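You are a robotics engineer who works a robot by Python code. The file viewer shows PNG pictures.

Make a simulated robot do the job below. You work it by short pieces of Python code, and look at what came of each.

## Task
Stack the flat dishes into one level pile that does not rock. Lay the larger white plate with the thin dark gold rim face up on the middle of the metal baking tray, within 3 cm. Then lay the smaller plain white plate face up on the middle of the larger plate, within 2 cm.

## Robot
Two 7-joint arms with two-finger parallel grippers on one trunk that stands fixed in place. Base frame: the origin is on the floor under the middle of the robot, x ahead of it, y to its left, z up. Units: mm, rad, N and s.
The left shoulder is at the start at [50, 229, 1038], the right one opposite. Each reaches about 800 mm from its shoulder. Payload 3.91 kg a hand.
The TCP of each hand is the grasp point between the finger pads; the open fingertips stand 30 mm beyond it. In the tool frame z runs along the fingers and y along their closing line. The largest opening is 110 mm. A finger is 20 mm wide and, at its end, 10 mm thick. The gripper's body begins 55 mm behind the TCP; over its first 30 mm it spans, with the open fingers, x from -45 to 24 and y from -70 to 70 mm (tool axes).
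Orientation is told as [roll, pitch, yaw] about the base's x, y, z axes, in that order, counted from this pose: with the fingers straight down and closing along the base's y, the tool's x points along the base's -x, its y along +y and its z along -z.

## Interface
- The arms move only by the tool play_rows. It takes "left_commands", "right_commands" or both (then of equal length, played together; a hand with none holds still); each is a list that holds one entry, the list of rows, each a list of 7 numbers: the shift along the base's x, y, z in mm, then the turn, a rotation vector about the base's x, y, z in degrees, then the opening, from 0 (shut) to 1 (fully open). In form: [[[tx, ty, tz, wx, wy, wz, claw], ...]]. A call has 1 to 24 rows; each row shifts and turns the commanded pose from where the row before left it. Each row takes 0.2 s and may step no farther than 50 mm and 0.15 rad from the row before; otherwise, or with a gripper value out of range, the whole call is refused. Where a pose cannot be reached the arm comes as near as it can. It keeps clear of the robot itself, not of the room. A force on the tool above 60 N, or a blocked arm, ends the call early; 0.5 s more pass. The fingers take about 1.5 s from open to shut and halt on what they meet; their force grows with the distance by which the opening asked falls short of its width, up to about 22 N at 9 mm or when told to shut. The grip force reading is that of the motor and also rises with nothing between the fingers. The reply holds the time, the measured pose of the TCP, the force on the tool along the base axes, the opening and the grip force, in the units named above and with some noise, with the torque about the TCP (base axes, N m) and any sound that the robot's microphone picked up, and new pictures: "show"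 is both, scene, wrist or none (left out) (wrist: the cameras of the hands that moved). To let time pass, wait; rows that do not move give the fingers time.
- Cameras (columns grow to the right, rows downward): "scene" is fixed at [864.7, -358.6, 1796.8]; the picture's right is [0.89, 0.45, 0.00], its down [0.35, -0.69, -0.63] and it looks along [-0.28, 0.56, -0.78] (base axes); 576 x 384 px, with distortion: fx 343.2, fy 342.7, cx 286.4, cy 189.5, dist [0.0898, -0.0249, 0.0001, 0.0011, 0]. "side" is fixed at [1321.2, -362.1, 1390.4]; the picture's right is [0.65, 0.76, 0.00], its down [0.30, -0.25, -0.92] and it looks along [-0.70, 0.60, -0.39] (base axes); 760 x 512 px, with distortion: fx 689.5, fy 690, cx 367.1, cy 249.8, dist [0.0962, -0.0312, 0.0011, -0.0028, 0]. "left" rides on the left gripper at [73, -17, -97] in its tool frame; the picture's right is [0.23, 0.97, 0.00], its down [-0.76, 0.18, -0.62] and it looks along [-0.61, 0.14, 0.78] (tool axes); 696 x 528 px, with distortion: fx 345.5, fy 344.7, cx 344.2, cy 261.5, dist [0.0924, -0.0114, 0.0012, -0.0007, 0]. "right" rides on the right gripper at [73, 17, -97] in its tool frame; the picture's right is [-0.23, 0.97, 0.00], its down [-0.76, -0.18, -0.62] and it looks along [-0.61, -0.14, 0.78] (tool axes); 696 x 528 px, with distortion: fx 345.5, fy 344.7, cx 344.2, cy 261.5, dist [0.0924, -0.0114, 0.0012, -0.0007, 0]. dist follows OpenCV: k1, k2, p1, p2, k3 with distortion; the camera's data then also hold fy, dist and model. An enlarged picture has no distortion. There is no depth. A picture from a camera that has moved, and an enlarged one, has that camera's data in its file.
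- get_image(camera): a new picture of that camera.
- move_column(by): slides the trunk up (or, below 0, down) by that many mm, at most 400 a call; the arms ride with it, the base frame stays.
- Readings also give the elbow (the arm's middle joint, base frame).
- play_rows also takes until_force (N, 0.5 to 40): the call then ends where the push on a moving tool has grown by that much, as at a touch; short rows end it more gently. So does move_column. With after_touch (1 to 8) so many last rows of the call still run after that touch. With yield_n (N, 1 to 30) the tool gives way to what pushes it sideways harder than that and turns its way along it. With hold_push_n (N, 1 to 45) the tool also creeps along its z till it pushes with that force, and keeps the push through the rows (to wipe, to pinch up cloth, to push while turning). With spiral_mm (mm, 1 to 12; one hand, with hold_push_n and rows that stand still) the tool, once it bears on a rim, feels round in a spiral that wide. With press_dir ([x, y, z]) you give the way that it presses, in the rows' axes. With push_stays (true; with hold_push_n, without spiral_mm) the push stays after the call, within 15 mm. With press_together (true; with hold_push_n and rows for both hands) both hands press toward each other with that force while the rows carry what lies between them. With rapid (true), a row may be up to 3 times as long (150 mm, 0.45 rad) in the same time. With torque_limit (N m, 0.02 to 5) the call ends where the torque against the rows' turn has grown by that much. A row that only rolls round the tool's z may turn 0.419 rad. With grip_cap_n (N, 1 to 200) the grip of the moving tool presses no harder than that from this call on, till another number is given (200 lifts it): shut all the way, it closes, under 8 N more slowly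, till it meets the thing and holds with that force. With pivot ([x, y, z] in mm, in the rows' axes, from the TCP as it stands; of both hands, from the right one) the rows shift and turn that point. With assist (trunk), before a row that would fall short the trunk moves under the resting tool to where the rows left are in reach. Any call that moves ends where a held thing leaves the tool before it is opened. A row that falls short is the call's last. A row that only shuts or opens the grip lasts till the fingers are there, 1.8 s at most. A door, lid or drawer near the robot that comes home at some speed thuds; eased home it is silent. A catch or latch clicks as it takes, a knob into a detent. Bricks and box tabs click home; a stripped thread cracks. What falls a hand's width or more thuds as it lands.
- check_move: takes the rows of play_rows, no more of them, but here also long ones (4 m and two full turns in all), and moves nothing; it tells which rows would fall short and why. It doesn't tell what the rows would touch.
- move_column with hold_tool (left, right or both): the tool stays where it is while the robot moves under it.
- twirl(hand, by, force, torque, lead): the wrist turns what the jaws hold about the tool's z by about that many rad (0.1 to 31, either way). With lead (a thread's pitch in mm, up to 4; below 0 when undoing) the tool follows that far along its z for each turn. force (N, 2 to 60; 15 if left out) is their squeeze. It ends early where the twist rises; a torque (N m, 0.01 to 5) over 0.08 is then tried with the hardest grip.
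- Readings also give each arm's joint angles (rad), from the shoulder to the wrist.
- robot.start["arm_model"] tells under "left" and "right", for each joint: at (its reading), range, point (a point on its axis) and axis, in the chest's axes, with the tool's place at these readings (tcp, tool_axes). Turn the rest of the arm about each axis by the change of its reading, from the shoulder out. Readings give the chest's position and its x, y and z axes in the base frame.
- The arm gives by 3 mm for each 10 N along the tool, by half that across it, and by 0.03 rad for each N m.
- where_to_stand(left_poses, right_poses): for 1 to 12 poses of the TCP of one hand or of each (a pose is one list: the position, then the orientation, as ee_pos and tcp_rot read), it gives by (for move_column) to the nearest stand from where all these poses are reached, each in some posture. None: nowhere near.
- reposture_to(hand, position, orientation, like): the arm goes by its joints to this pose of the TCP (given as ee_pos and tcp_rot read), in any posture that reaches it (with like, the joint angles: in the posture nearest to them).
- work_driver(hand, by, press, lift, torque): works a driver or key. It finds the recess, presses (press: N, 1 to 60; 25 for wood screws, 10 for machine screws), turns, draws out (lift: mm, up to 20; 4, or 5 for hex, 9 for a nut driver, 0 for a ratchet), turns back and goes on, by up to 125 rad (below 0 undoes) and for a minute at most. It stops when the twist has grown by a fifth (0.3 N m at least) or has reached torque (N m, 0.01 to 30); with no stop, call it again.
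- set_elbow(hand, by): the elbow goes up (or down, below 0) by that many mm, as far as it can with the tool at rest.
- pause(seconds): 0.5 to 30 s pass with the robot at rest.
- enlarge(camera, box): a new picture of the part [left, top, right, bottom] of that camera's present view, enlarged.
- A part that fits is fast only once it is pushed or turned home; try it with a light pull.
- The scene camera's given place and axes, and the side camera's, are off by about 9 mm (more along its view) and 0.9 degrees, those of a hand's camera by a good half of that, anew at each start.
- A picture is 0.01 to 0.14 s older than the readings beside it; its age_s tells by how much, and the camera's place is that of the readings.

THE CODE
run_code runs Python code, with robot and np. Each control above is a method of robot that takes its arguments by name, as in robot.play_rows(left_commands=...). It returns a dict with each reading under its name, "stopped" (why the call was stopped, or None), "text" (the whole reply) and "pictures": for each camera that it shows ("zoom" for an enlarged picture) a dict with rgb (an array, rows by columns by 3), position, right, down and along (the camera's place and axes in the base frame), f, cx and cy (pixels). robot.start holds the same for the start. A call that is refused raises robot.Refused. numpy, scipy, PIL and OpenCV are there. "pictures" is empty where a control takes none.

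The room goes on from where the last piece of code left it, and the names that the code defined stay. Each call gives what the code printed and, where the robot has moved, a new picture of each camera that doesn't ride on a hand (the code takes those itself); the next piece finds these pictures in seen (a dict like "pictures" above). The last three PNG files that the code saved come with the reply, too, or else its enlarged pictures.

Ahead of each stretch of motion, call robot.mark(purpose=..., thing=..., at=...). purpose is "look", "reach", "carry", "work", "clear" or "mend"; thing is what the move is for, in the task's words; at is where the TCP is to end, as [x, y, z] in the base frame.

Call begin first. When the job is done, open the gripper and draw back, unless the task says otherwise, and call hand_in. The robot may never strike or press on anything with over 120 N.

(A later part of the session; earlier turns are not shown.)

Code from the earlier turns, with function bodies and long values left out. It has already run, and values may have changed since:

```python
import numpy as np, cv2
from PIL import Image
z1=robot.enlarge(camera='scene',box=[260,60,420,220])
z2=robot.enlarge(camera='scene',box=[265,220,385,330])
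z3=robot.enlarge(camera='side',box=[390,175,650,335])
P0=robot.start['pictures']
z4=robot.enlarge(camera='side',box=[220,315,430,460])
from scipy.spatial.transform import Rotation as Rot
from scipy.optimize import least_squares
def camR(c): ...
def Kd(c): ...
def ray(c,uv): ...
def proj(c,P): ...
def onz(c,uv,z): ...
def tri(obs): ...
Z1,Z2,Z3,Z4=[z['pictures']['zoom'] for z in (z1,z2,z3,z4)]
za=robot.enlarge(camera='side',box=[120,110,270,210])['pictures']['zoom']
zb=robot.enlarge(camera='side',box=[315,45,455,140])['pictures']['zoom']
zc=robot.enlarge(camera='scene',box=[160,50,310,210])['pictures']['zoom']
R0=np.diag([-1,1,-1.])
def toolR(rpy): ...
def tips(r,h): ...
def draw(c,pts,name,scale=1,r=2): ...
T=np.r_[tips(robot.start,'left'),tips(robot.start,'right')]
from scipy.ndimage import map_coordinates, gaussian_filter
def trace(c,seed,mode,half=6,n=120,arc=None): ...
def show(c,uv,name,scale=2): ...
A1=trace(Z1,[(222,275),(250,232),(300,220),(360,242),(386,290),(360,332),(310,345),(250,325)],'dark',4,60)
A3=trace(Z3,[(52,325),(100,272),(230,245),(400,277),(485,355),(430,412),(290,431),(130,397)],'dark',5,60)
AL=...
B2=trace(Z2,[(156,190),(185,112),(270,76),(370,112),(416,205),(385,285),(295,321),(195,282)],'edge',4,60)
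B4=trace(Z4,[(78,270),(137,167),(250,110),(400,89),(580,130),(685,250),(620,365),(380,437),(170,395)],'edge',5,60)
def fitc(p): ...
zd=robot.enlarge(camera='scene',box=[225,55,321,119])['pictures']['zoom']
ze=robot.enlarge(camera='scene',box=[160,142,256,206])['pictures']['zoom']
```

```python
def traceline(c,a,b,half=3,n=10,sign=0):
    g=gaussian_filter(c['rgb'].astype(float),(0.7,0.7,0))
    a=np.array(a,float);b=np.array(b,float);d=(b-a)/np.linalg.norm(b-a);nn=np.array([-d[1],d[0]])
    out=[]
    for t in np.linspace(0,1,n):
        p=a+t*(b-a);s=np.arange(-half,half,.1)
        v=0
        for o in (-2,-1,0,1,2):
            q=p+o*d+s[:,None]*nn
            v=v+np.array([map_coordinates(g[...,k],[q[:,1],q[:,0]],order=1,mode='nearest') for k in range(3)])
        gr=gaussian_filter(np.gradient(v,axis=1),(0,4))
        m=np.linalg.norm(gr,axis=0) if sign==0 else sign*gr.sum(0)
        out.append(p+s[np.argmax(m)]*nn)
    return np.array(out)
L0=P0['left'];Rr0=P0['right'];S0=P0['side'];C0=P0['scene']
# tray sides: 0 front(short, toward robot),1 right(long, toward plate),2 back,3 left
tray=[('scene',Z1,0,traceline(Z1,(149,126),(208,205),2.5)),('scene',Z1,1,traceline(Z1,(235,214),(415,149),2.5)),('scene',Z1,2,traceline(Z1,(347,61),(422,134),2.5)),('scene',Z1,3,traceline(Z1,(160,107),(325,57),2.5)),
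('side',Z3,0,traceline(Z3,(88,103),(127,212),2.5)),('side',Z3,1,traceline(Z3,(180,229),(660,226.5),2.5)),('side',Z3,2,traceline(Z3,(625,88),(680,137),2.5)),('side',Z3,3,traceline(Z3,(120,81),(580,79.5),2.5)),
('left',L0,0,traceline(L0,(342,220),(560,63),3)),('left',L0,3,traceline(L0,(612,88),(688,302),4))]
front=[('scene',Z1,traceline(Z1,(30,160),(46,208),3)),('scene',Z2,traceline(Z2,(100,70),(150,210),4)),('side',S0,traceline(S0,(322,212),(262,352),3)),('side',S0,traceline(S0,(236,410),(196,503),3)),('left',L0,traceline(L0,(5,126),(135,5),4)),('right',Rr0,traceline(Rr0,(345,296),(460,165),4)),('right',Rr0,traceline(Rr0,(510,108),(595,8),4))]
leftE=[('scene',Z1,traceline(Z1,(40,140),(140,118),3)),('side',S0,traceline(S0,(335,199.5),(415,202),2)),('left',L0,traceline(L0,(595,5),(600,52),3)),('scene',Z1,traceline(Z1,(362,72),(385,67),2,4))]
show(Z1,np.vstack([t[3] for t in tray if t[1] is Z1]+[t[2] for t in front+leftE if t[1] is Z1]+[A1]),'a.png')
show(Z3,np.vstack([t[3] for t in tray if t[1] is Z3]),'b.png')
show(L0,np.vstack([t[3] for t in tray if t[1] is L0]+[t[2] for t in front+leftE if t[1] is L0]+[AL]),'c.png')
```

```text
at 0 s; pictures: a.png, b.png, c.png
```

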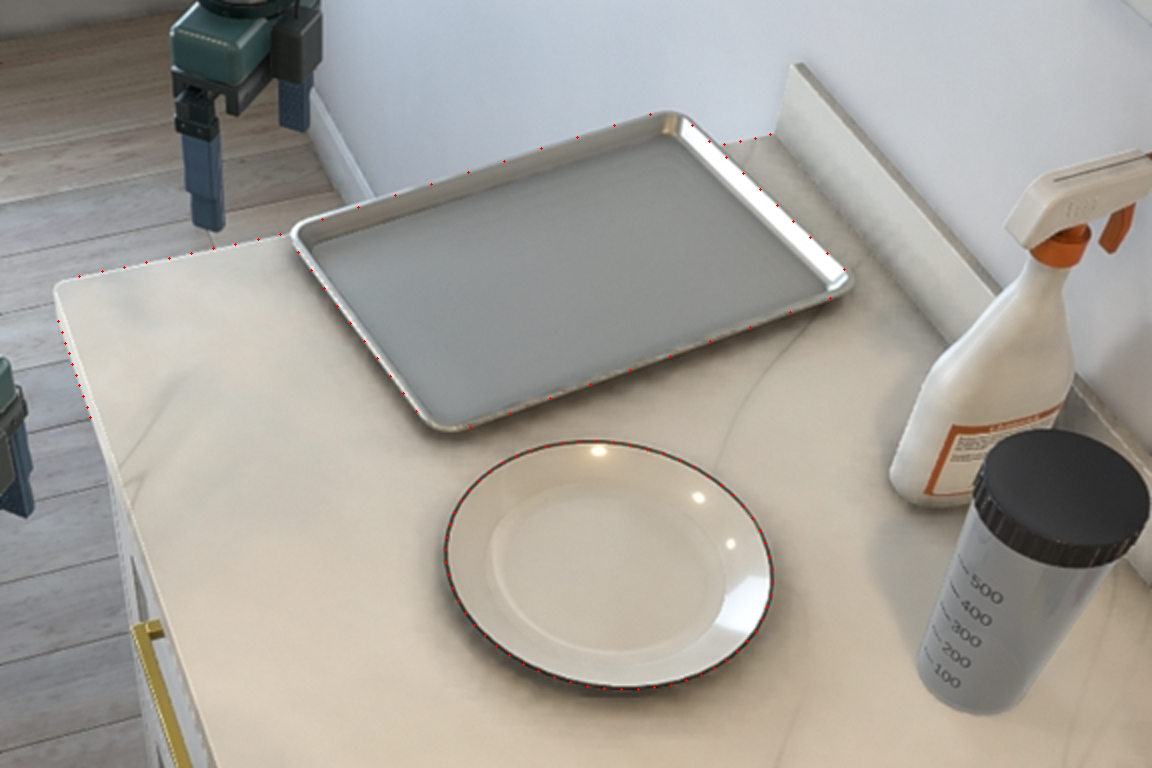

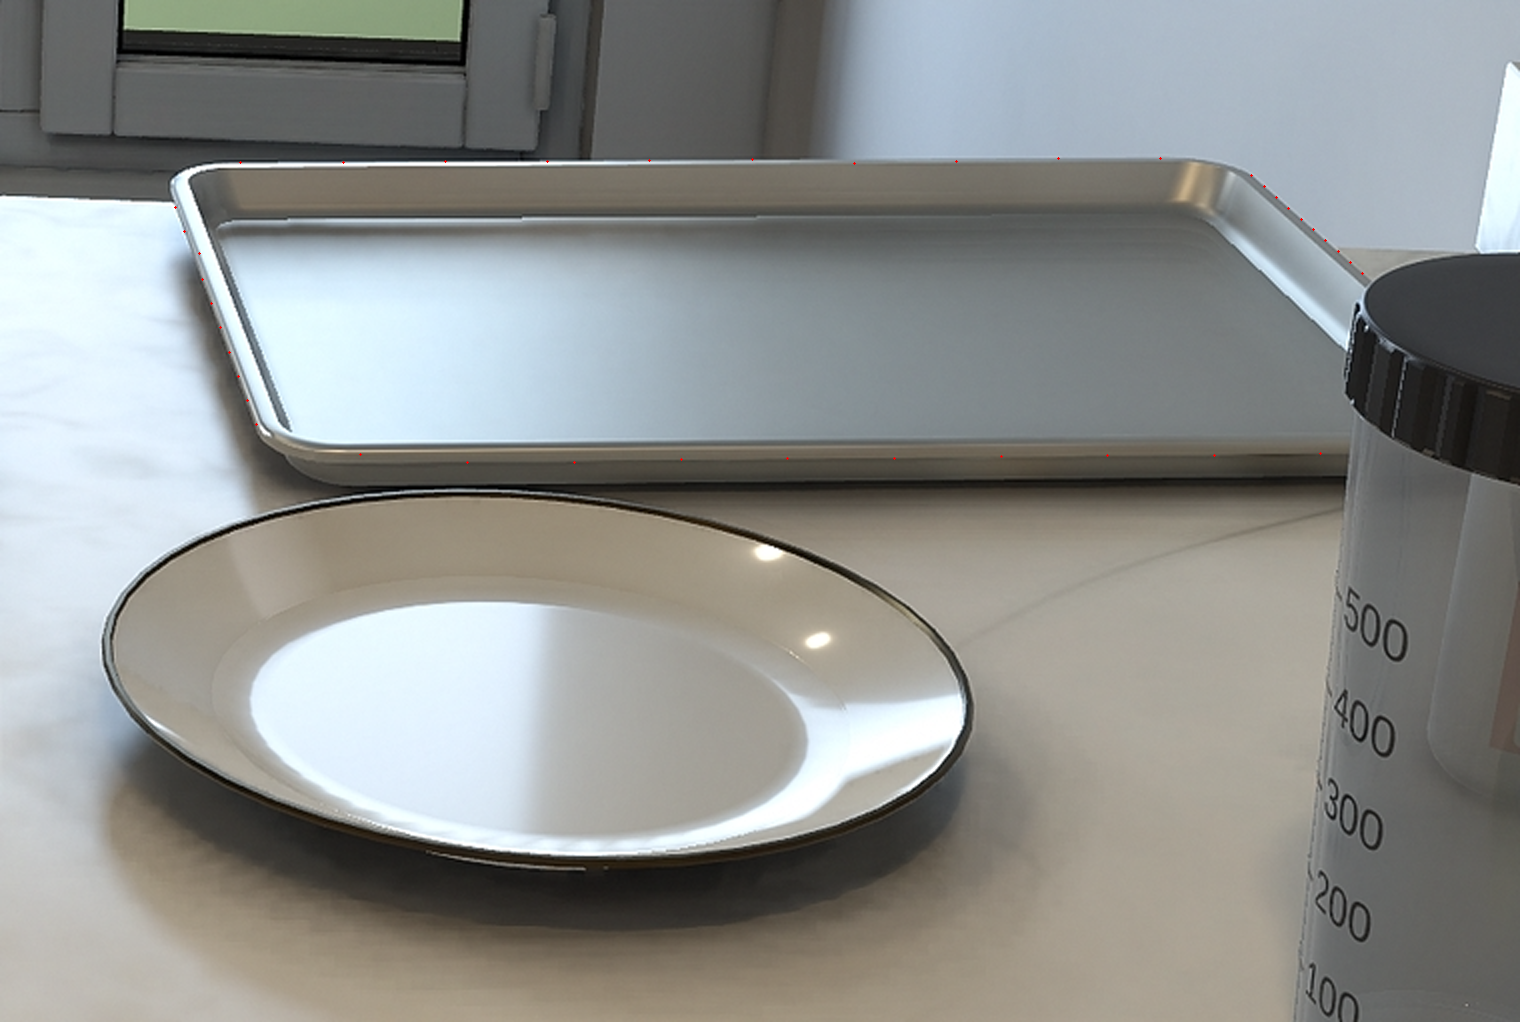

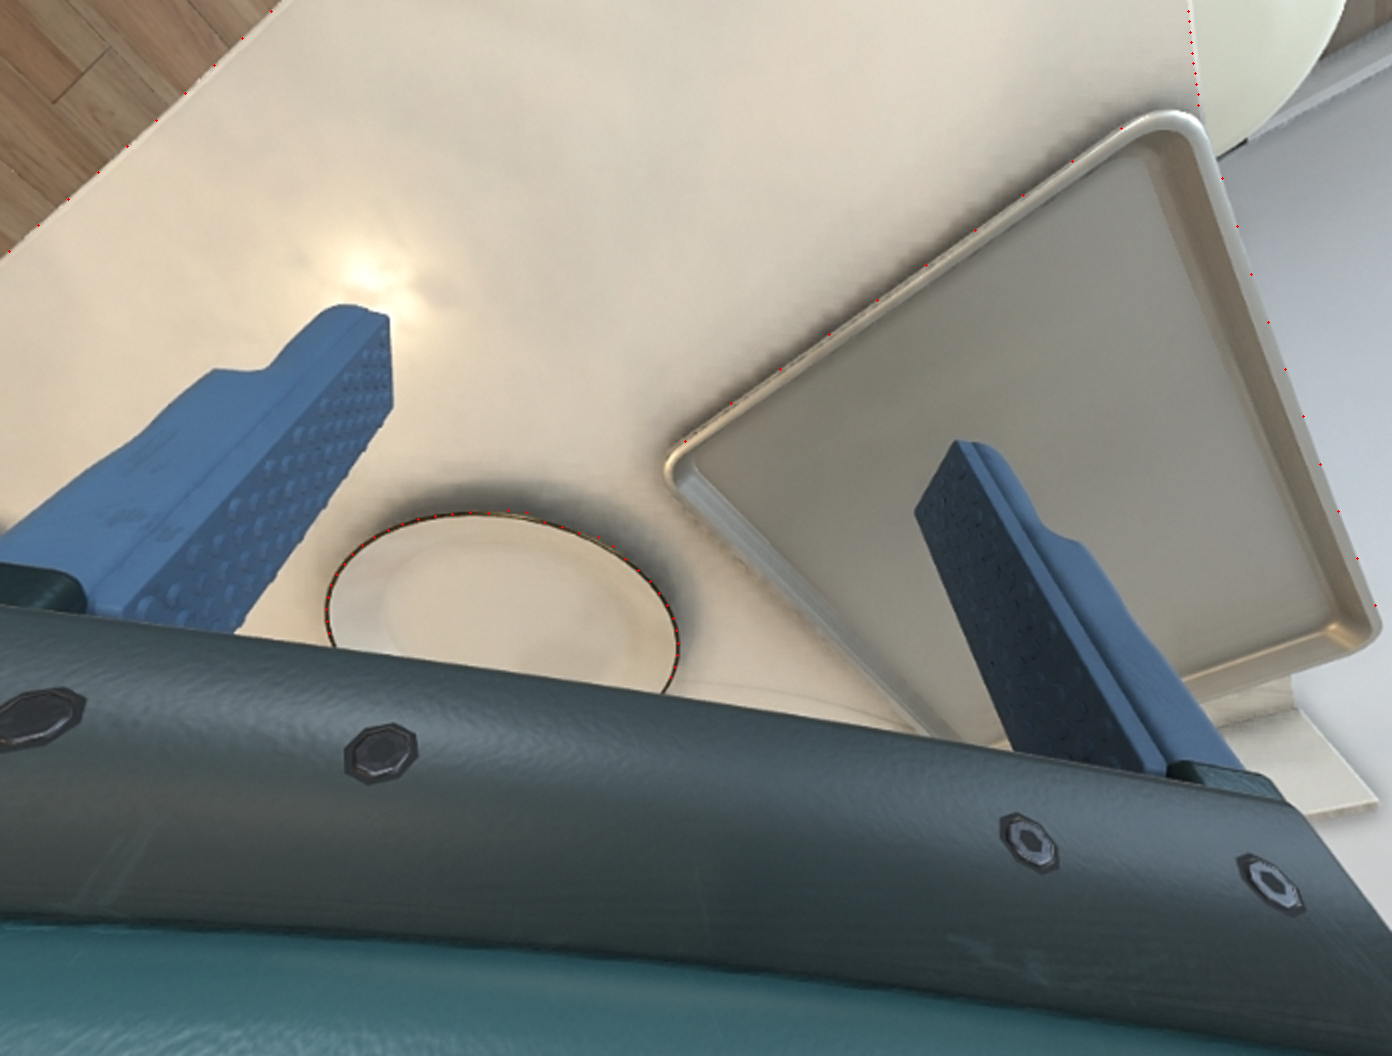

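```python
def trace2(c,seed,sign,half=4,n=60,arc=None):
    (cx,cy),(a,b),ang=cv2.fitEllipse(np.array(seed,np.float32)); a/=2;b/=2;ang=np.radians(ang)
    g=gaussian_filter(c['rgb'].astype(float).mean(2),0.7); out=[]
    Rm=np.array([[np.cos(ang),-np.sin(ang)],[np.sin(ang),np.cos(ang)]])
    for t in np.linspace(0,2*np.pi,n,endpoint=False):
        p=np.array([cx,cy])+Rm@[a*np.cos(t),b*np.sin(t)]
        if arc is not None and not arc(p): continue
        nn=Rm@[np.cos(t)/a,np.sin(t)/b];nn/=np.linalg.norm(nn)
        s=np.arange(-half,half,.1);q=p+s[:,None]*nn
        v=map_coordinates(g,[q[:,1],q[:,0]],order=3,mode='nearest')
        out.append(q[np.argmax(sign*np.gradient(v))])
    return np.array(out)
A1i=trace2(Z1,A1,-1,4,40);A3i=trace2(Z3,A3,-1,8,40);ALi=trace2(L0,AL,-1,4,40,arc=lambda p:p[1]<318+(p[0]-165)*0.14)
CAMS=['scene','side','left','right']
def corr(c,d):
    c2=dict(c);R=camR(c);c2['position']=c['position']+d[:3]@R
    R2=Rot.from_rotvec(np.radians(d[3:])).as_matrix().T@R
    c2['right'],c2['down'],c2['along']=R2;return c2
def dline(c,uv,p0,t,nout):
    r=ray(c,uv);m=np.cross(r,t);m/=np.linalg.norm(m,axis=1)[:,None]
    m*=np.sign((m*nout).sum(-1))[:,None]
    return ((c['position']-p0)*m).sum(-1)
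def dcirc(c,uv,cen,rad):
    q=onz(c,uv,cen[2])-cen;n=q/np.linalg.norm(q,axis=1)[:,None]
    return dline(c,uv,cen+rad*n,np.cross([0,0,1],n),n)
def tipP(r,h,s,x,outer,pad):
    w=r[h+'_gripper_width']/2
    return np.array(r[h+'_ee_pos'])+toolR(r[h+'_tcp_rot'])@[x,s*(w+(9.5 if outer else pad)),30]
st=robot.start
h2=lambda u,v:((u+.5)/2-.5,(v+.5)/2-.5)
tipobs=[('side',za,st,'right',-1,-10,0,(226,398)),('side',za,st,'right',1,10,0,(545,311)),('side',za,st,'right',1,-10,0,(579,326)),
('side',zb,st,'left',-1,-10,0,(243,454)),('side',zb,st,'left',1,10,0,(461,398)),('side',zb,st,'left',1,-10,0,(501,408)),
('scene',zd,st,'left',1,10,0,h2(632,377)),('scene',zd,st,'left',1,-10,0,h2(697,396)),('scene',zd,st,'left',-1,-10,0,h2(498,624)),
('scene',ze,st,'right',1,10,0,h2(710,291)),('scene',ze,st,'right',1,-10,0,h2(780,319)),('scene',ze,st,'right',-1,-10,0,h2(496,660)),
('left',L0,st,'left',-1,10,0,h2(389,316)),('left',L0,st,'left',-1,-10,0,h2(394,407)),('left',L0,st,'left',1,10,0,h2(955,440)),('left',L0,st,'left',1,-10,0,h2(914,513)),
('right',Rr0,st,'right',-1,10,0,(177,202)),('right',Rr0,st,'right',-1,-10,0,(201,239)),('right',Rr0,st,'right',1,10,0,(467,137)),('right',Rr0,st,'right',1,-10,0,(467,184))]
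circ=[('scene',Z1,'A',A1i,-1.3),('side',Z3,'A',A3i,-1.3),('left',L0,'A',ALi,-1.3),('scene',Z2,'B',B2,1.5),('side',Z4,'B',B4,1.5)]
ptobs=[]
def bundle(verbose=True):
    global SOL
    names=list(CINIT)
    def unpack(x):
        o={k:x[6*i:6*i+6] for i,k in enumerate(CAMS)}
        o['cnt']=x[24:28];o['tray']=x[28:34];o['pad']=x[34]
        for i,k in enumerate(names):o[k]=x[35+4*i:39+4*i]
        return o
    def res(x,v=False):
        o=unpack(x);R=[]
        def add(n,r,s):
            r=np.atleast_1d(r);R.append(r/s)
            if v:print(n,'mean %.2f sd %.2f'%(r.mean(),r.std()))
        for k in CAMS:
            s=np.array([4,4,7,.5,.5,.5])*(1 if k in('scene','side') else .6);R.append(o[k]/s)
        R.append([(o['pad']-.5)/.5])
        for k,c,r,h,s,xx,out,uv in tipobs:
            cc=corr(c,o[k]);P=tipP(r,h,s,xx,out,o['pad']);d=np.linalg.norm(P-cc['position'])
            add('tip '+k,(proj(cc,P)[0]-uv)*d/c['f'],.4 if k==h else 1.)
        for k,c,n,uv,rho in circ:
            add('circ '+k+n,dcirc(corr(c,o[k]),uv,o[n][:3],o[n][3])-rho,1.5)
        x0,y0,zc,a=o['cnt'];a=np.radians(a);u=np.array([np.cos(a),np.sin(a),0]);w=np.array([-u[1],u[0],0]);p0=np.array([x0,y0,zc-2])
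        for k,c,uv in front:
            if k=='right': add('front '+k,dline(corr(c,o[k]),uv,p0,w,-u)+1,3)
            else: add('front '+k,dline(corr(c,o[k]),uv,p0,w,-u)-2,2)
        for k,c,uv in leftE: add('leftE '+k,dline(corr(c,o[k]),uv,p0,u,w)-2,2)
        tx,ty,tz,ta,L,W=o['tray'];ta=np.radians(ta);u=np.array([np.cos(ta),np.sin(ta),0]);w=np.array([-u[1],u[0],0]);tc=np.array([tx,ty,tz])
        for k,c,i,uv in tray:
            n,t,d=[(-u,w,L),(-w,u,W),(u,w,L),(w,u,W)][i]
            add('tray %s %d'%(k,i),dline(corr(c,o[k]),uv,tc+n*d,t,n)-3,2)
        for obs,flat in ptobs:
            ob=[(corr(c,o[k]),uv) for k,c,uv in obs];P,_=tri(ob)
            for cc,uv in ob: add('pt',(proj(cc,P)[0]-uv)*np.linalg.norm(P-cc['position'])/cc['f'],1)
            if flat: add('ptz',P[2]-zc,2)
        return np.concatenate(R)
    x0=np.r_[np.zeros(24),183,496,902,45,555,695,920,51,190,137,.5,np.concatenate([CINIT[k] for k in names])]
    s=least_squares(res,x0,loss='soft_l1');SOL=unpack(s.x)
    sd=unpack(np.sqrt(np.diag(np.linalg.inv(s.jac.T@s.jac))))
    if verbose:res(s.x,True)
    for k in SOL:print(k,SOL[k],'+-',sd[k])
CINIT={'A':[702,395,930,112],'B':[771,48,927,100]}
bundle()
```

```text
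tip side mean 0.16 sd 0.44
tip side mean 0.34 sd 0.02
tip side mean 0.27 sd 0.07
tip side mean -0.27 sd 0.01
tip side mean -0.20 sd 0.49
tip side mean -0.15 sd 0.51
tip scene mean -0.18 sd 0.38
tip scene mean -0.11 sd 0.24
tip scene mean 0.47 sd 0.22
tip scene mean -0.59 sd 0.09
tip scene mean -0.21 sd 0.29
tip scene mean 0.13 sd 0.24
tip left mean -0.03 sd 0.19
tip left mean 0.25 sd 0.30
tip left mean -0.12 sd 0.13
tip left mean -0.13 sd 0.14
tip right mean -0.45 sd 0.33
tip right mean 0.49 sd 0.12
tip right mean -0.30 sd 0.26
tip right mean 0.37 sd 0.53
circ sceneA mean -0.10 sd 0.29
circ sideA mean 0.34 sd 0.75
circ leftA mean -0.01 sd 0.28
circ sceneB mean 0.05 sd 0.31
circ sideB mean -0.09 sd 0.33
front scene mean 0.92 sd 0.34
front scene mean -0.49 sd 0.46
front side mean -0.57 sd 0.28
front side mean 0.32 sd 0.25
front left mean -0.44 sd 0.17
front right mean 0.32 sd 0.13
front right mean 0.35 sd 0.06
leftE scene mean 0.99 sd 0.18
leftE side mean 0.11 sd 0.54
leftE left mean -0.43 sd 0.07
leftE scene mean -0.88 sd 0.09
tray scene 0 mean -0.74 sd 0.23
tray scene 1 mean 0.10 sd 0.24
tray scene 2 mean -0.30 sd 0.23
tray scene 3 mean -1.07 sd 1.16
tray side 0 mean 0.58 sd 0.59
tray side 1 mean -0.33 sd 0.94
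tray side 2 mean 0.33 sd 0.04
tray side 3 mean 0.15 sd 0.64
tray left 0 mean 0.09 sd 0.71
tray left 3 mean 0.47 sd 0.22
scene [-10.75   1.75  -3.03  -0.07   0.3    0.05] +- [2.89 2.11 2.5  0.11 0.15 0.1 ]
side [-0.71 -0.35 -6.58  0.31 -0.24 -0.59] +- [2.46 1.77 2.51 0.09 0.12 0.1 ]
left [ 0.73 -0.03  1.86 -0.01 -0.01 -0.16] +- [0.56 0.54 0.8  0.18 0.18 0.16]
right [ 6.74  5.79  8.14 -0.55  0.68  0.22] +- [1.87 1.91 0.88 0.71 0.65 0.23]
cnt [185.96 479.27 914.92  45.19] +- [1.25 1.45 1.11 0.12]
tray [553.2  686.06 928.08  52.9  191.39 131.71] +- [1.   1.73 1.29 0.23 0.69 0.64]
pad 1.4142000427100436 +- 0.3108458101960271
A [699.21 388.51 937.93 111.14] +- [0.87 0.88 0.86 0.29]
B [768.02  40.89 932.06  97.98] +- [1.29 1.01 1.15 0.3 ]
at 0 s; pictures: none, as the robot has not moved
```

```python
def C(k,c): return corr(c,SOL[k])
def concentric(c,uv,cen):
    f=lambda x:dcirc(c,uv,np.r_[cen[:2],x[0]],x[1])
    s=least_squares(f,[920,60]);return s.x,s.fun
print('B flat',concentric(C('side',Z4),[h2(480,680),h2(600,735),h2(750,757),h2(900,738),h2(1015,690),h2(780,379),h2(600,408),h2(500,460)],SOL['B']))
print('A well edge',concentric(C('side',Z3),[h2(212,690),h2(300,603),h2(500,575),h2(700,610),h2(800,660),h2(848,725)],SOL['A']))
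print('A flat',concentric(C('side',Z3),[h2(251,700),h2(330,625),h2(500,602),h2(808,740),h2(750,805),h2(330,785)],SOL['A']))
y1=robot.enlarge(camera='side',box=[400,245,527,330])['pictures']['zoom']
y2=robot.enlarge(camera='left',box=[150,225,350,355])['pictures']['zoom']
y3=robot.enlarge(camera='side',box=[260,380,387,465])['pictures']['zoom']
def gam(c,n,g=.5,s=1.5):
    im=(255*(c['rgb']/255.)**g).astype(np.uint8);Image.fromarray(cv2.resize(im,None,fx=s,fy=s,interpolation=cv2.INTER_CUBIC)).save(n)
gam(y1,'a.png');gam(y2,'b.png',1.5);gam(y3,'c.png')
```

```text
B flat (array([918.68,  54.82]), array([ 0.76, -0.55, -0.47, -0.23,  0.42, -0.25, -0.14,  0.1 ]))
A well edge (array([924.74,  82.52]), array([ 0.11,  0.  ,  0.11, -0.03, -0.06, -0.11]))
A flat (array([922.21,  71.62]), array([ 0.63, -0.41, -0.68,  0.62, -0.52, -0.65]))
at 0 s; pictures: a.png, b.png, c.png
```

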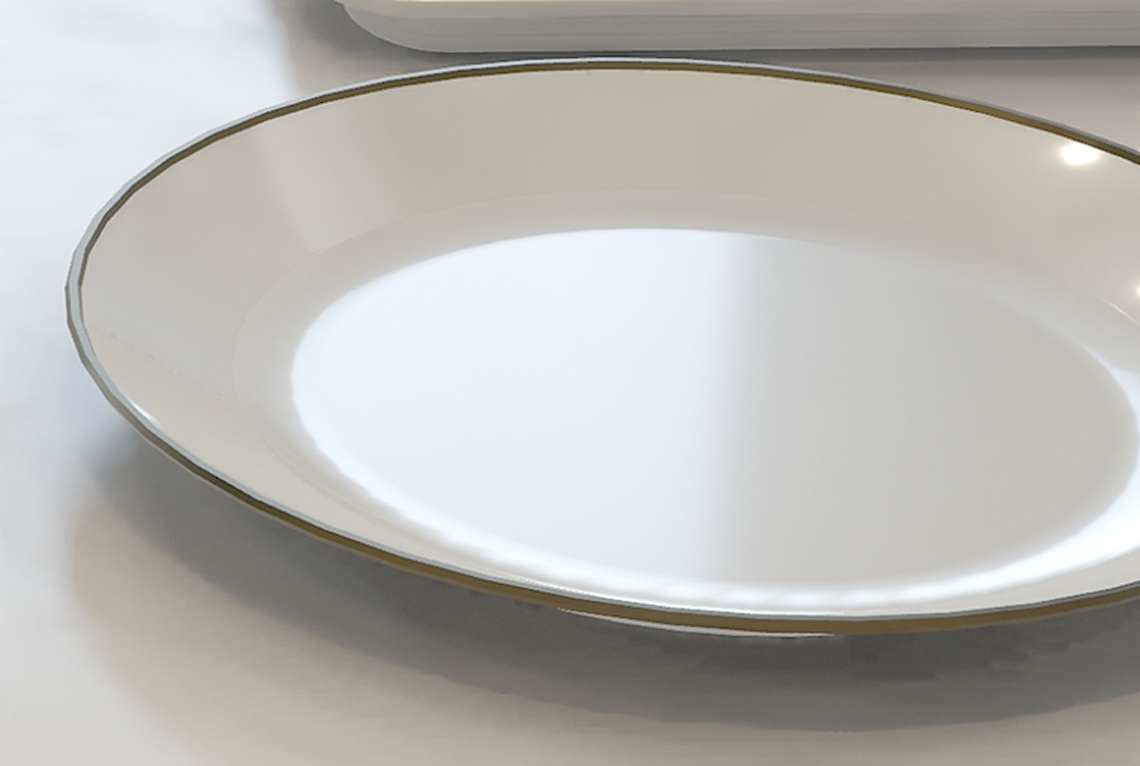

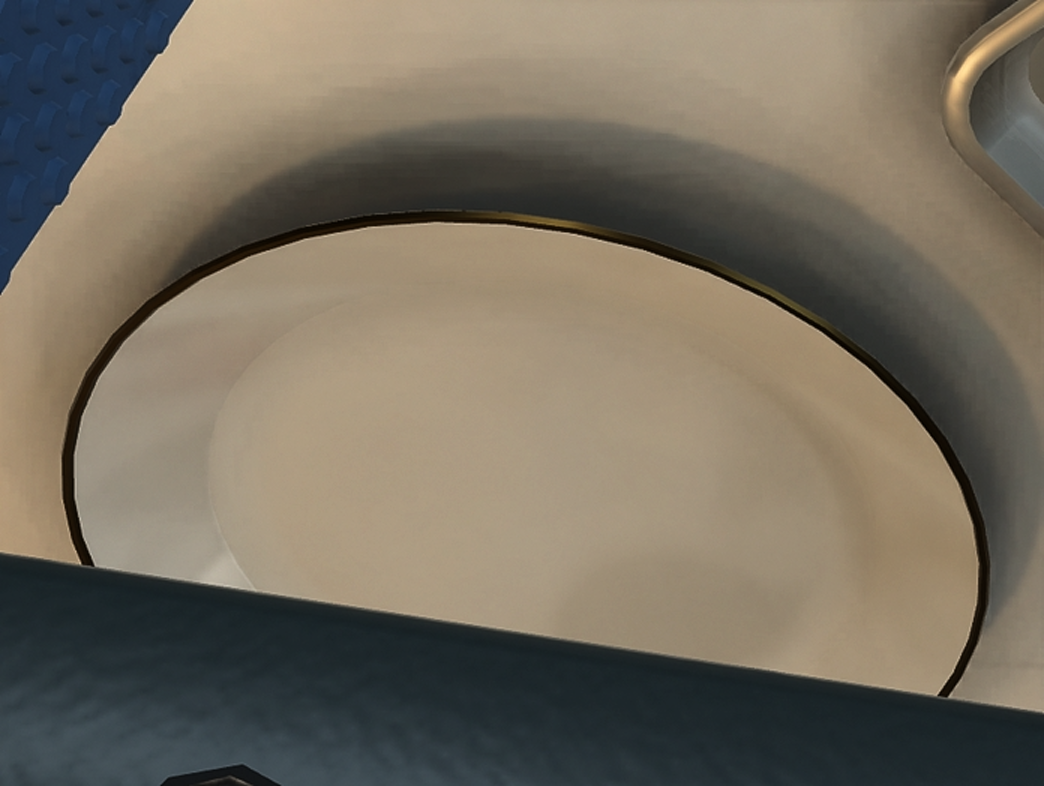

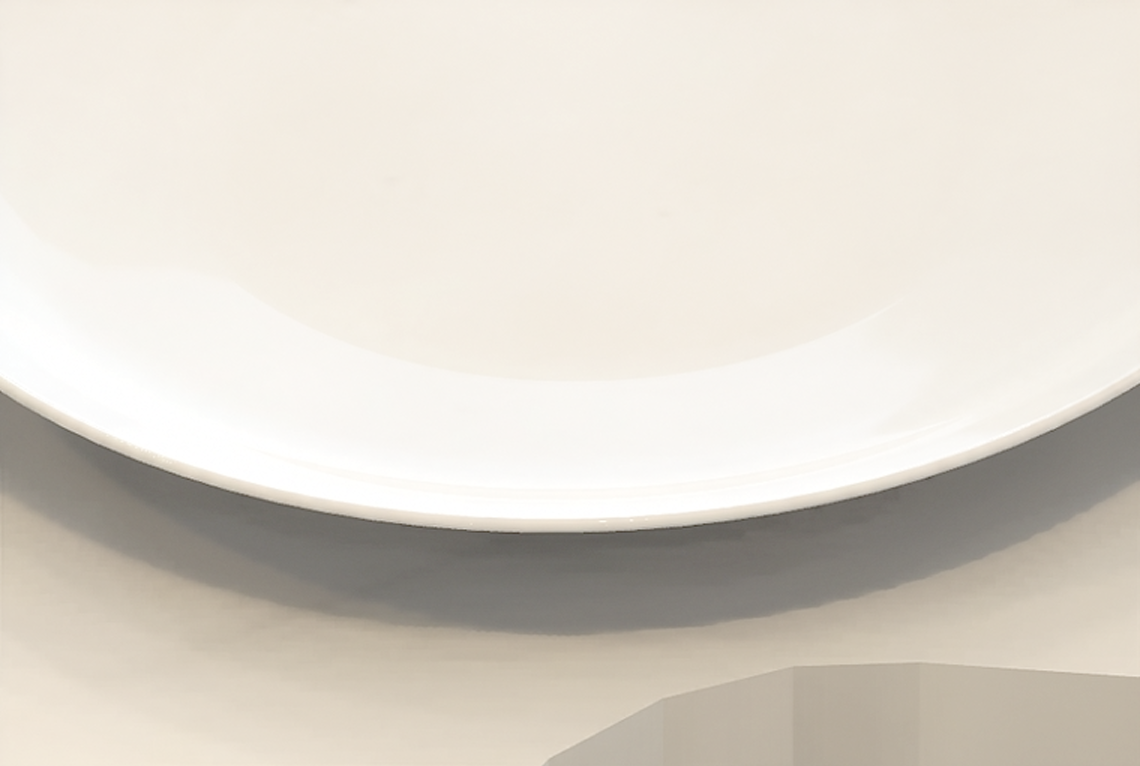

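```python
def onplane(c,uv,p0,n):
    r=ray(c,uv);t=((p0-c['position'])@n)/(r@n);return c['position']+r*t[:,None]
pL=np.array(st['left_ee_pos']);RL=toolR(st['left_tcp_rot'])
def intool(c,uv,x): return (onplane(c,uv,pL+RL[:,0]*x,RL[:,0])-pL)@RL
cb=C('side',zb)
print('finger',intool(cb,[(534,316),(521,335),(519,403),(501,408),(537,185),(547,182),(547,150)],-10))
print('rail',intool(cb,[(271,186),(271,120),(534,156),(534,93),(534,10),(270,30)],-24))
cl=C('left',L0)
print('finger lcam',intool(cl,[h2(389,316),h2(365,308),h2(345,304),h2(328,310),h2(300,338),h2(268,369),h2(212,369),h2(150,425),h2(5,535),h2(122,614)],10))
def Rtool(psi,th):
    psi,th=np.radians([psi,th])
    z=np.array([np.cos(psi)*np.cos(th),np.sin(psi)*np.cos(th),-np.sin(th)]);y=np.array([np.cos(psi)*np.sin(th),np.sin(psi)*np.sin(th),np.cos(th)])
    return np.c_[np.cross(y,z),y,z]
def rpy(R): return Rot.from_matrix(R@R0.T).as_euler('xyz')
def hd(psi): return np.array([np.cos(np.radians(psi)),np.sin(np.radians(psi)),0])
def longrows(p,R,wps):
    rows=[]
    for q,Q,g in wps:
        rows.append([*map(float,np.array(q)-p),*map(float,np.degrees(Rot.from_matrix(Q@R.T).as_rotvec())),float(g)]);p=np.array(q);R=Q
    return rows
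A=SOL['A'][:3];B=SOL['B'][:3];TC=SOL['tray'][:3]
up=np.array([0,0,1.])
B2c=B-45*hd(45.2)
for pa,pt in((20,30),(10,10),(30,45)):
    w=[(A-150*hd(pa)+50*up,Rtool(pa,32),.45),(A-105*hd(pa)+20*up,Rtool(pa,32),.45),(A-105*hd(pa)+80*up,Rtool(pa,32),.45),(TC-105*hd(pt)+90*up,Rtool(pt,32),.45),(TC-105*hd(pt)+30*up,Rtool(pt,32),.45)]
    print(pa,pt,robot.check_move(left_commands=[longrows(pL,RL,w)])['text'])
```

```text
finger [[-10.    69.82   1.49]
 [-10.    64.11   7.15]
 [-10.    64.21  30.03]
 [-10.    55.96  30.62]
 [-10.    69.16 -41.7 ]
 [-10.    73.69 -42.24]
 [-10.    73.18 -52.66]]
rail [[ -24.    -56.8   -55.29]
 [ -24.    -56.97  -75.05]
 [ -24.     53.97  -54.18]
 [ -24.     53.03  -74.14]
 [ -24.     51.82 -100.01]
 [ -24.    -57.6  -101.6 ]]
finger lcam [[ 10.   -56.35  29.55]
 [ 10.   -60.71  30.49]
 [ 10.   -63.96  30.24]
 [ 10.   -65.36  26.49]
 [ 10.   -65.14  14.73]
 [ 10.   -65.     3.55]
 [ 10.   -70.85   0.45]
 [ 10.   -70.21 -15.13]
 [ 10.   -70.74 -37.16]
 [ 10.   -56.28 -45.14]]
20 30 every row is in reach
10 10 every row is in reach
30 45 every row is in reach
at 0 s; pictures: scene, side
```

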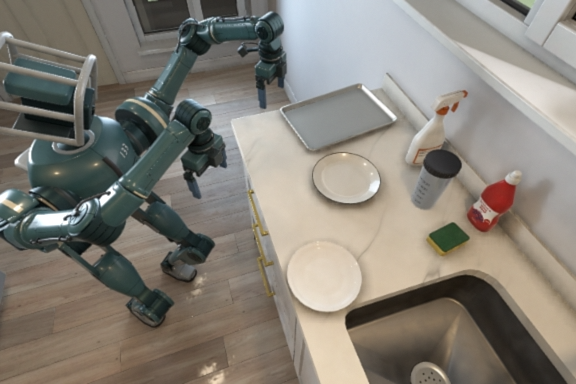

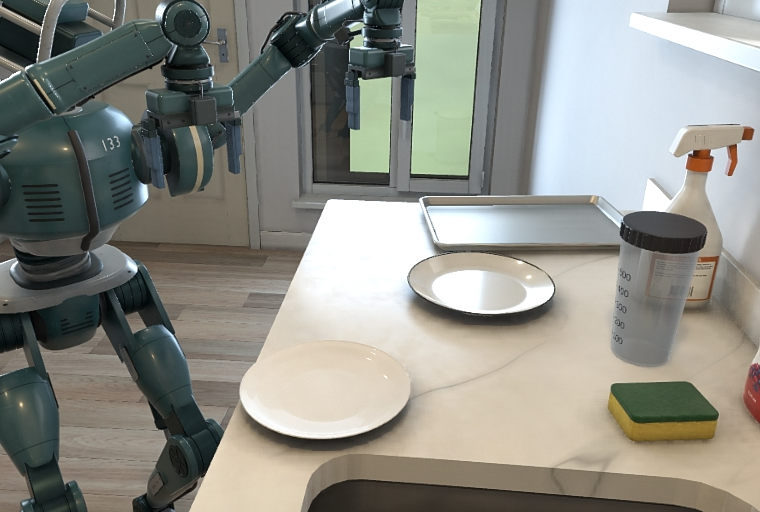

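```python
def ease(t): return t*t*(3-2*t)
def bez(P,t):
    P=[np.array(p,float) for p in P]
    while len(P)>1:P=[(1-t)*a+t*b for a,b in zip(P,P[1:])]
    return P[0]
def path(P,Ra,Rb,ga,gb,n,rot=(0,1),grip=(0,1)):
    rv=Rot.from_matrix(Rb@Ra.T).as_rotvec();w=[]
    for i in range(1,n+1):
        t=i/n;s=ease(t);f=lambda ab:ease(np.clip((t-ab[0])/(ab[1]-ab[0]),0,1))
        w.append((bez(P,s),Rot.from_rotvec(rv*f(rot)).as_matrix()@Ra,ga+(gb-ga)*f(grip)))
    return w
def tcp_from_Q(Q,R,w): return np.array(Q)-30*R[:,2]+w/2*R[:,1]
def body(p,R,w):
    pts=[[x,s*(w/2+t),z] for x in(-10,10) for s in(-1,1) for t,z in((0,30),(10,30),(15.5,1),(19,-42))]
    pts+=[[x,s*56,z] for x in(-24,24) for s in(-1,1) for z in(-55,-101)]+[[-45,s*20,-55] for s in(-1,1)]
    pts+=[[73+a,-17+b,-105+c] for a in(-22,22) for b in(-22,22) for c in(-22,22)]
    return p+np.array(pts)@R.T
def pose(r,h='left'): return np.array(r[h+'_ee_pos']),toolR(r[h+'_tcp_rot'])
def lim(rows):
    a=np.array(rows);return len(rows),np.linalg.norm(a[:,:3],axis=1).max().round(1),np.radians(np.linalg.norm(a[:,3:6],axis=1)).max().round(3)
PSI=21.;Rg=Rtool(PSI,29);W=27.
Qp=np.r_[(A-135*hd(PSI))[:2],945];pp=tcp_from_Q(Qp,Rg,W)
w1=path([pL,pp-60*Rg[:,2]+25*up,pp],RL,Rg,1,W/110,19,rot=(0,.95))
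rows=longrows(pL,RL,w1);print(pp,lim(rows),[int(body(p,R,g*110)[:,2].min()) for p,R,g in w1])
print(robot.check_move(left_commands=[rows])['text'])
print(robot.where_to_stand(left_poses=[[*tcp_from_Q(B2c-65*hd(a),Rtool(a,22),20),*rpy(Rtool(a,22))] for a in(20,30)])['text'])
```

```text
[554.79 333.08 971.35] (19, np.float64(23.0), np.float64(0.129)) [1118, 1111, 1100, 1085, 1069, 1051, 1033, 1016, 1000, 986, 973, 963, 955, 948, 944, 940, 938, 936, 936]
every row is in reach
by: 0.0
at 0 s; pictures: scene, side
```

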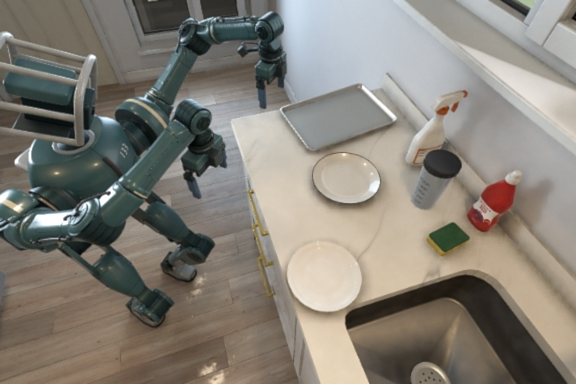

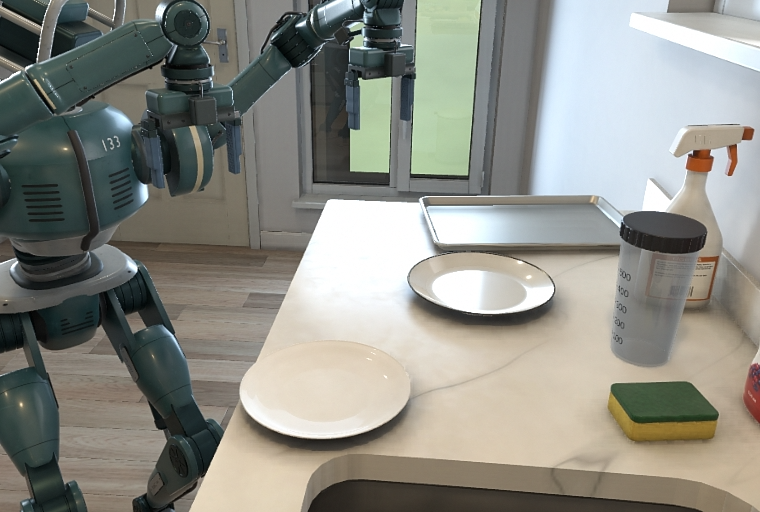

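```python
robot.mark(purpose='reach',thing='larger white plate with the dark gold rim',at=[float(v) for v in tcp_from_Q(np.r_[(A-88*hd(PSI))[:2],923.5],Rg,W)])
r1=robot.play_rows(left_commands=[rows],show='wrist');print(r1['text'])
cmd=w1[-1]
L1=r1['pictures']['left']
def circle(c,rad,n=72): return np.array([c[:3]+rad*hd(a) for a in np.linspace(0,360,n,endpoint=False)])
draw(C('left',L1),np.r_[circle(SOL['A'],SOL['A'][3]),circle(SOL['B'],SOL['B'][3],30),tips(r1,'left')],'a.png',2)
```

```text
t: 4.2
left_ee_pos: [554.7, 333.0, 970.1]
left_tcp_rot: [1.068, -0.002, -1.207]
left_force: [-0.5, -0.4, -0.8]
left_ft_torque: [0.02, 0.03, 0.0]
left_gripper_width: 28.1
left_grip_force: 0.1
left_joint angles: [-0.642, 2.337, 0.471, 2.042, 0.73, -0.977, 0.319]
left_elbow: [194.3, 446.7, 1204.5]
right_ee_pos: [408.3, 77.2, 1118.0]
right_tcp_rot: [0.002, 0.0, 0.001]
right_force: [0.5, -0.3, -0.5]
right_ft_torque: [0.0, 0.02, 0.02]
right_gripper_width: 109.8
right_grip_force: 0.1
right_joint angles: [2.032, -0.098, -1.264, 1.079, -1.257, 1.993, -1.826]
right_elbow: [320.0, -182.1, 1179.1]
left joints allow a turn about the tool's z of: [3.491, -2.967]
trunk travel left (down, up): [-258.0, 245.0]
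chest position: [0.4, -0.3, 1036.4]
chest axes: [[1.0, 0.0, 0.0], [0.0, 1.0, -0.0001], [0.0, 0.0001, 1.0]]
at 4 s; pictures: scene, side, a.png
```

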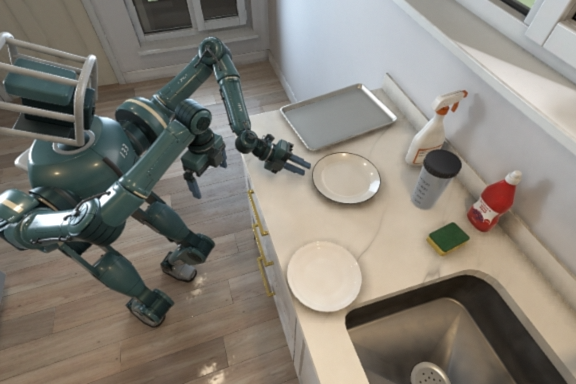

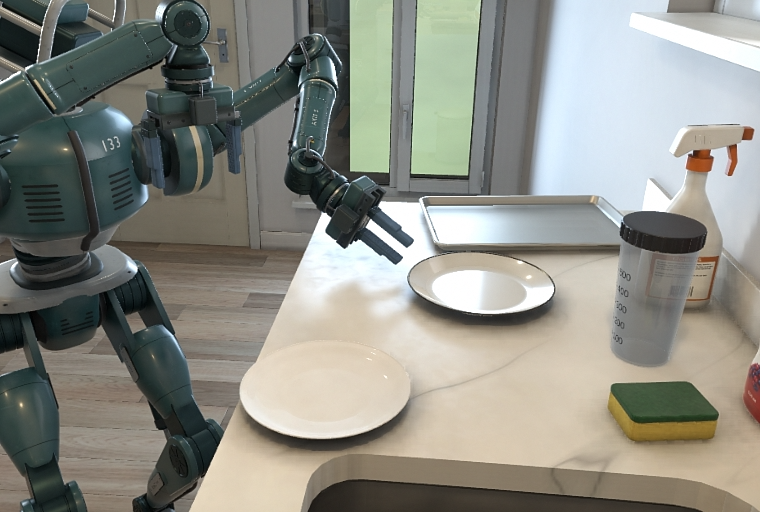

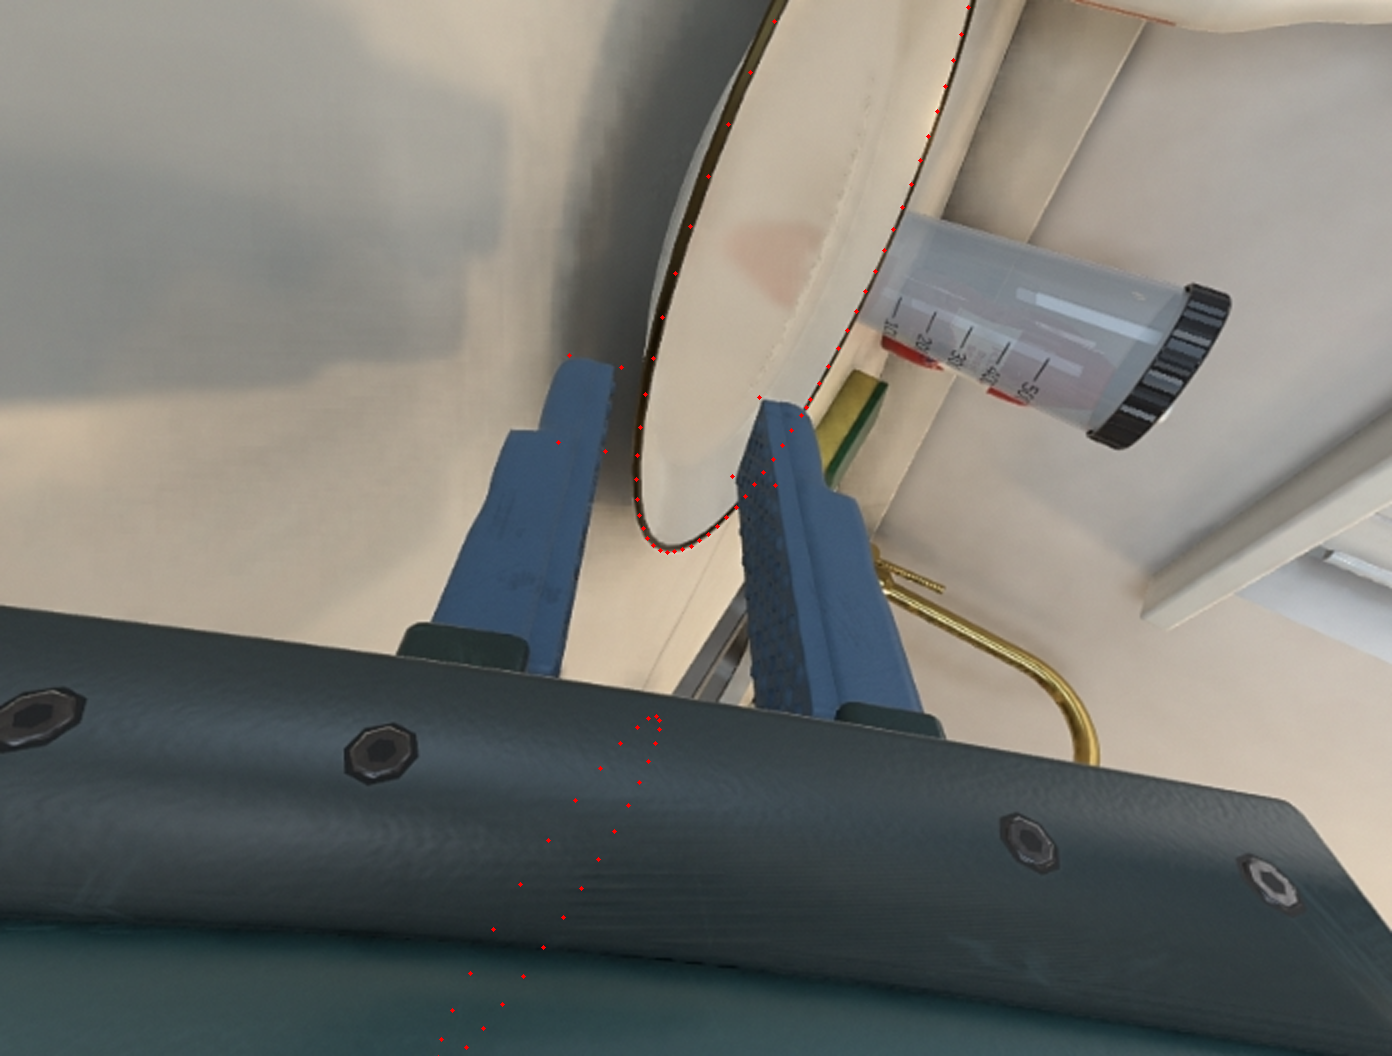

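```python
def tracepred(k,c,cen,rad,sign,angs,half=4,ok=None,normal=None):
    cc=C(k,c);g=gaussian_filter(c['rgb'].astype(float).mean(2),0.7);out=[];H,Wd=g.shape
    for a in angs:
        p,p2,p3=proj(cc,[cen+rad*hd(a),cen+rad*hd(a+.5),cen+(rad+1)*hd(a)])
        if not(5<p[0]<Wd-5 and 5<p[1]<H-5) or (ok and not ok(p)):continue
        d=(p2-p)/np.linalg.norm(p2-p);nn=np.array([-d[1],d[0]]);nn*=np.sign(nn@(p3-p))
        s=np.arange(-half,half,.1);q=p+s[:,None]*nn
        v=np.gradient(map_coordinates(g,[q[:,1],q[:,0]],order=3,mode='nearest'))
        out.append(q[np.argmax(sign*v if sign else abs(v))])
    return np.array(out)
AL1=tracepred('left',L1,SOL['A'][:3],SOL['A'][3],-1,range(0,360,6),7,ok=lambda p:not(p[0]>362 and p[1]>195))
circ.append(('left',L1,'A',AL1,-1.3))
zf=robot.enlarge(camera='side',box=[330,195,457,280])['pictures']['zoom']
zg=robot.enlarge(camera='scene',box=[255,130,351,194])['pictures']['zoom']
draw(C('side',zf),tips(r1,'left'),'a.png',2);draw(C('scene',zg),tips(r1,'left'),'b.png',2)
bundle(False)
print(rpy(Rg))
```

```text
scene [-10.75   0.35  -3.56  -0.14   0.32  -0.02] +- [2.86 1.9  2.38 0.1  0.14 0.09]
side [ 0.88 -0.87 -7.45  0.28 -0.31 -0.63] +- [2.28 1.65 2.27 0.09 0.11 0.08]
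left [ 1.03  0.09  2.33  0.01 -0.07 -0.39] +- [0.41 0.47 0.74 0.14 0.11 0.13]
right [ 6.45  5.59  8.42 -0.61  0.78  0.23] +- [2.03 2.1  0.83 0.79 0.71 0.24]
cnt [186.6  478.35 915.03  45.26] +- [0.96 1.19 0.96 0.12]
tray [553.29 685.83 928.13  53.01 191.52 131.49] +- [0.89 1.34 1.07 0.22 0.64 0.58]
pad 1.2641047217902746 +- 0.28588266586434136
A [699.46 389.01 937.87 111.13] +- [0.75 0.59 0.42 0.28]
B [768.53  41.29 931.98  98.07] +- [1.18 0.95 0.99 0.27]
[ 1.06  0.   -1.2 ]
at 4 s; pictures: a.png, b.png
```

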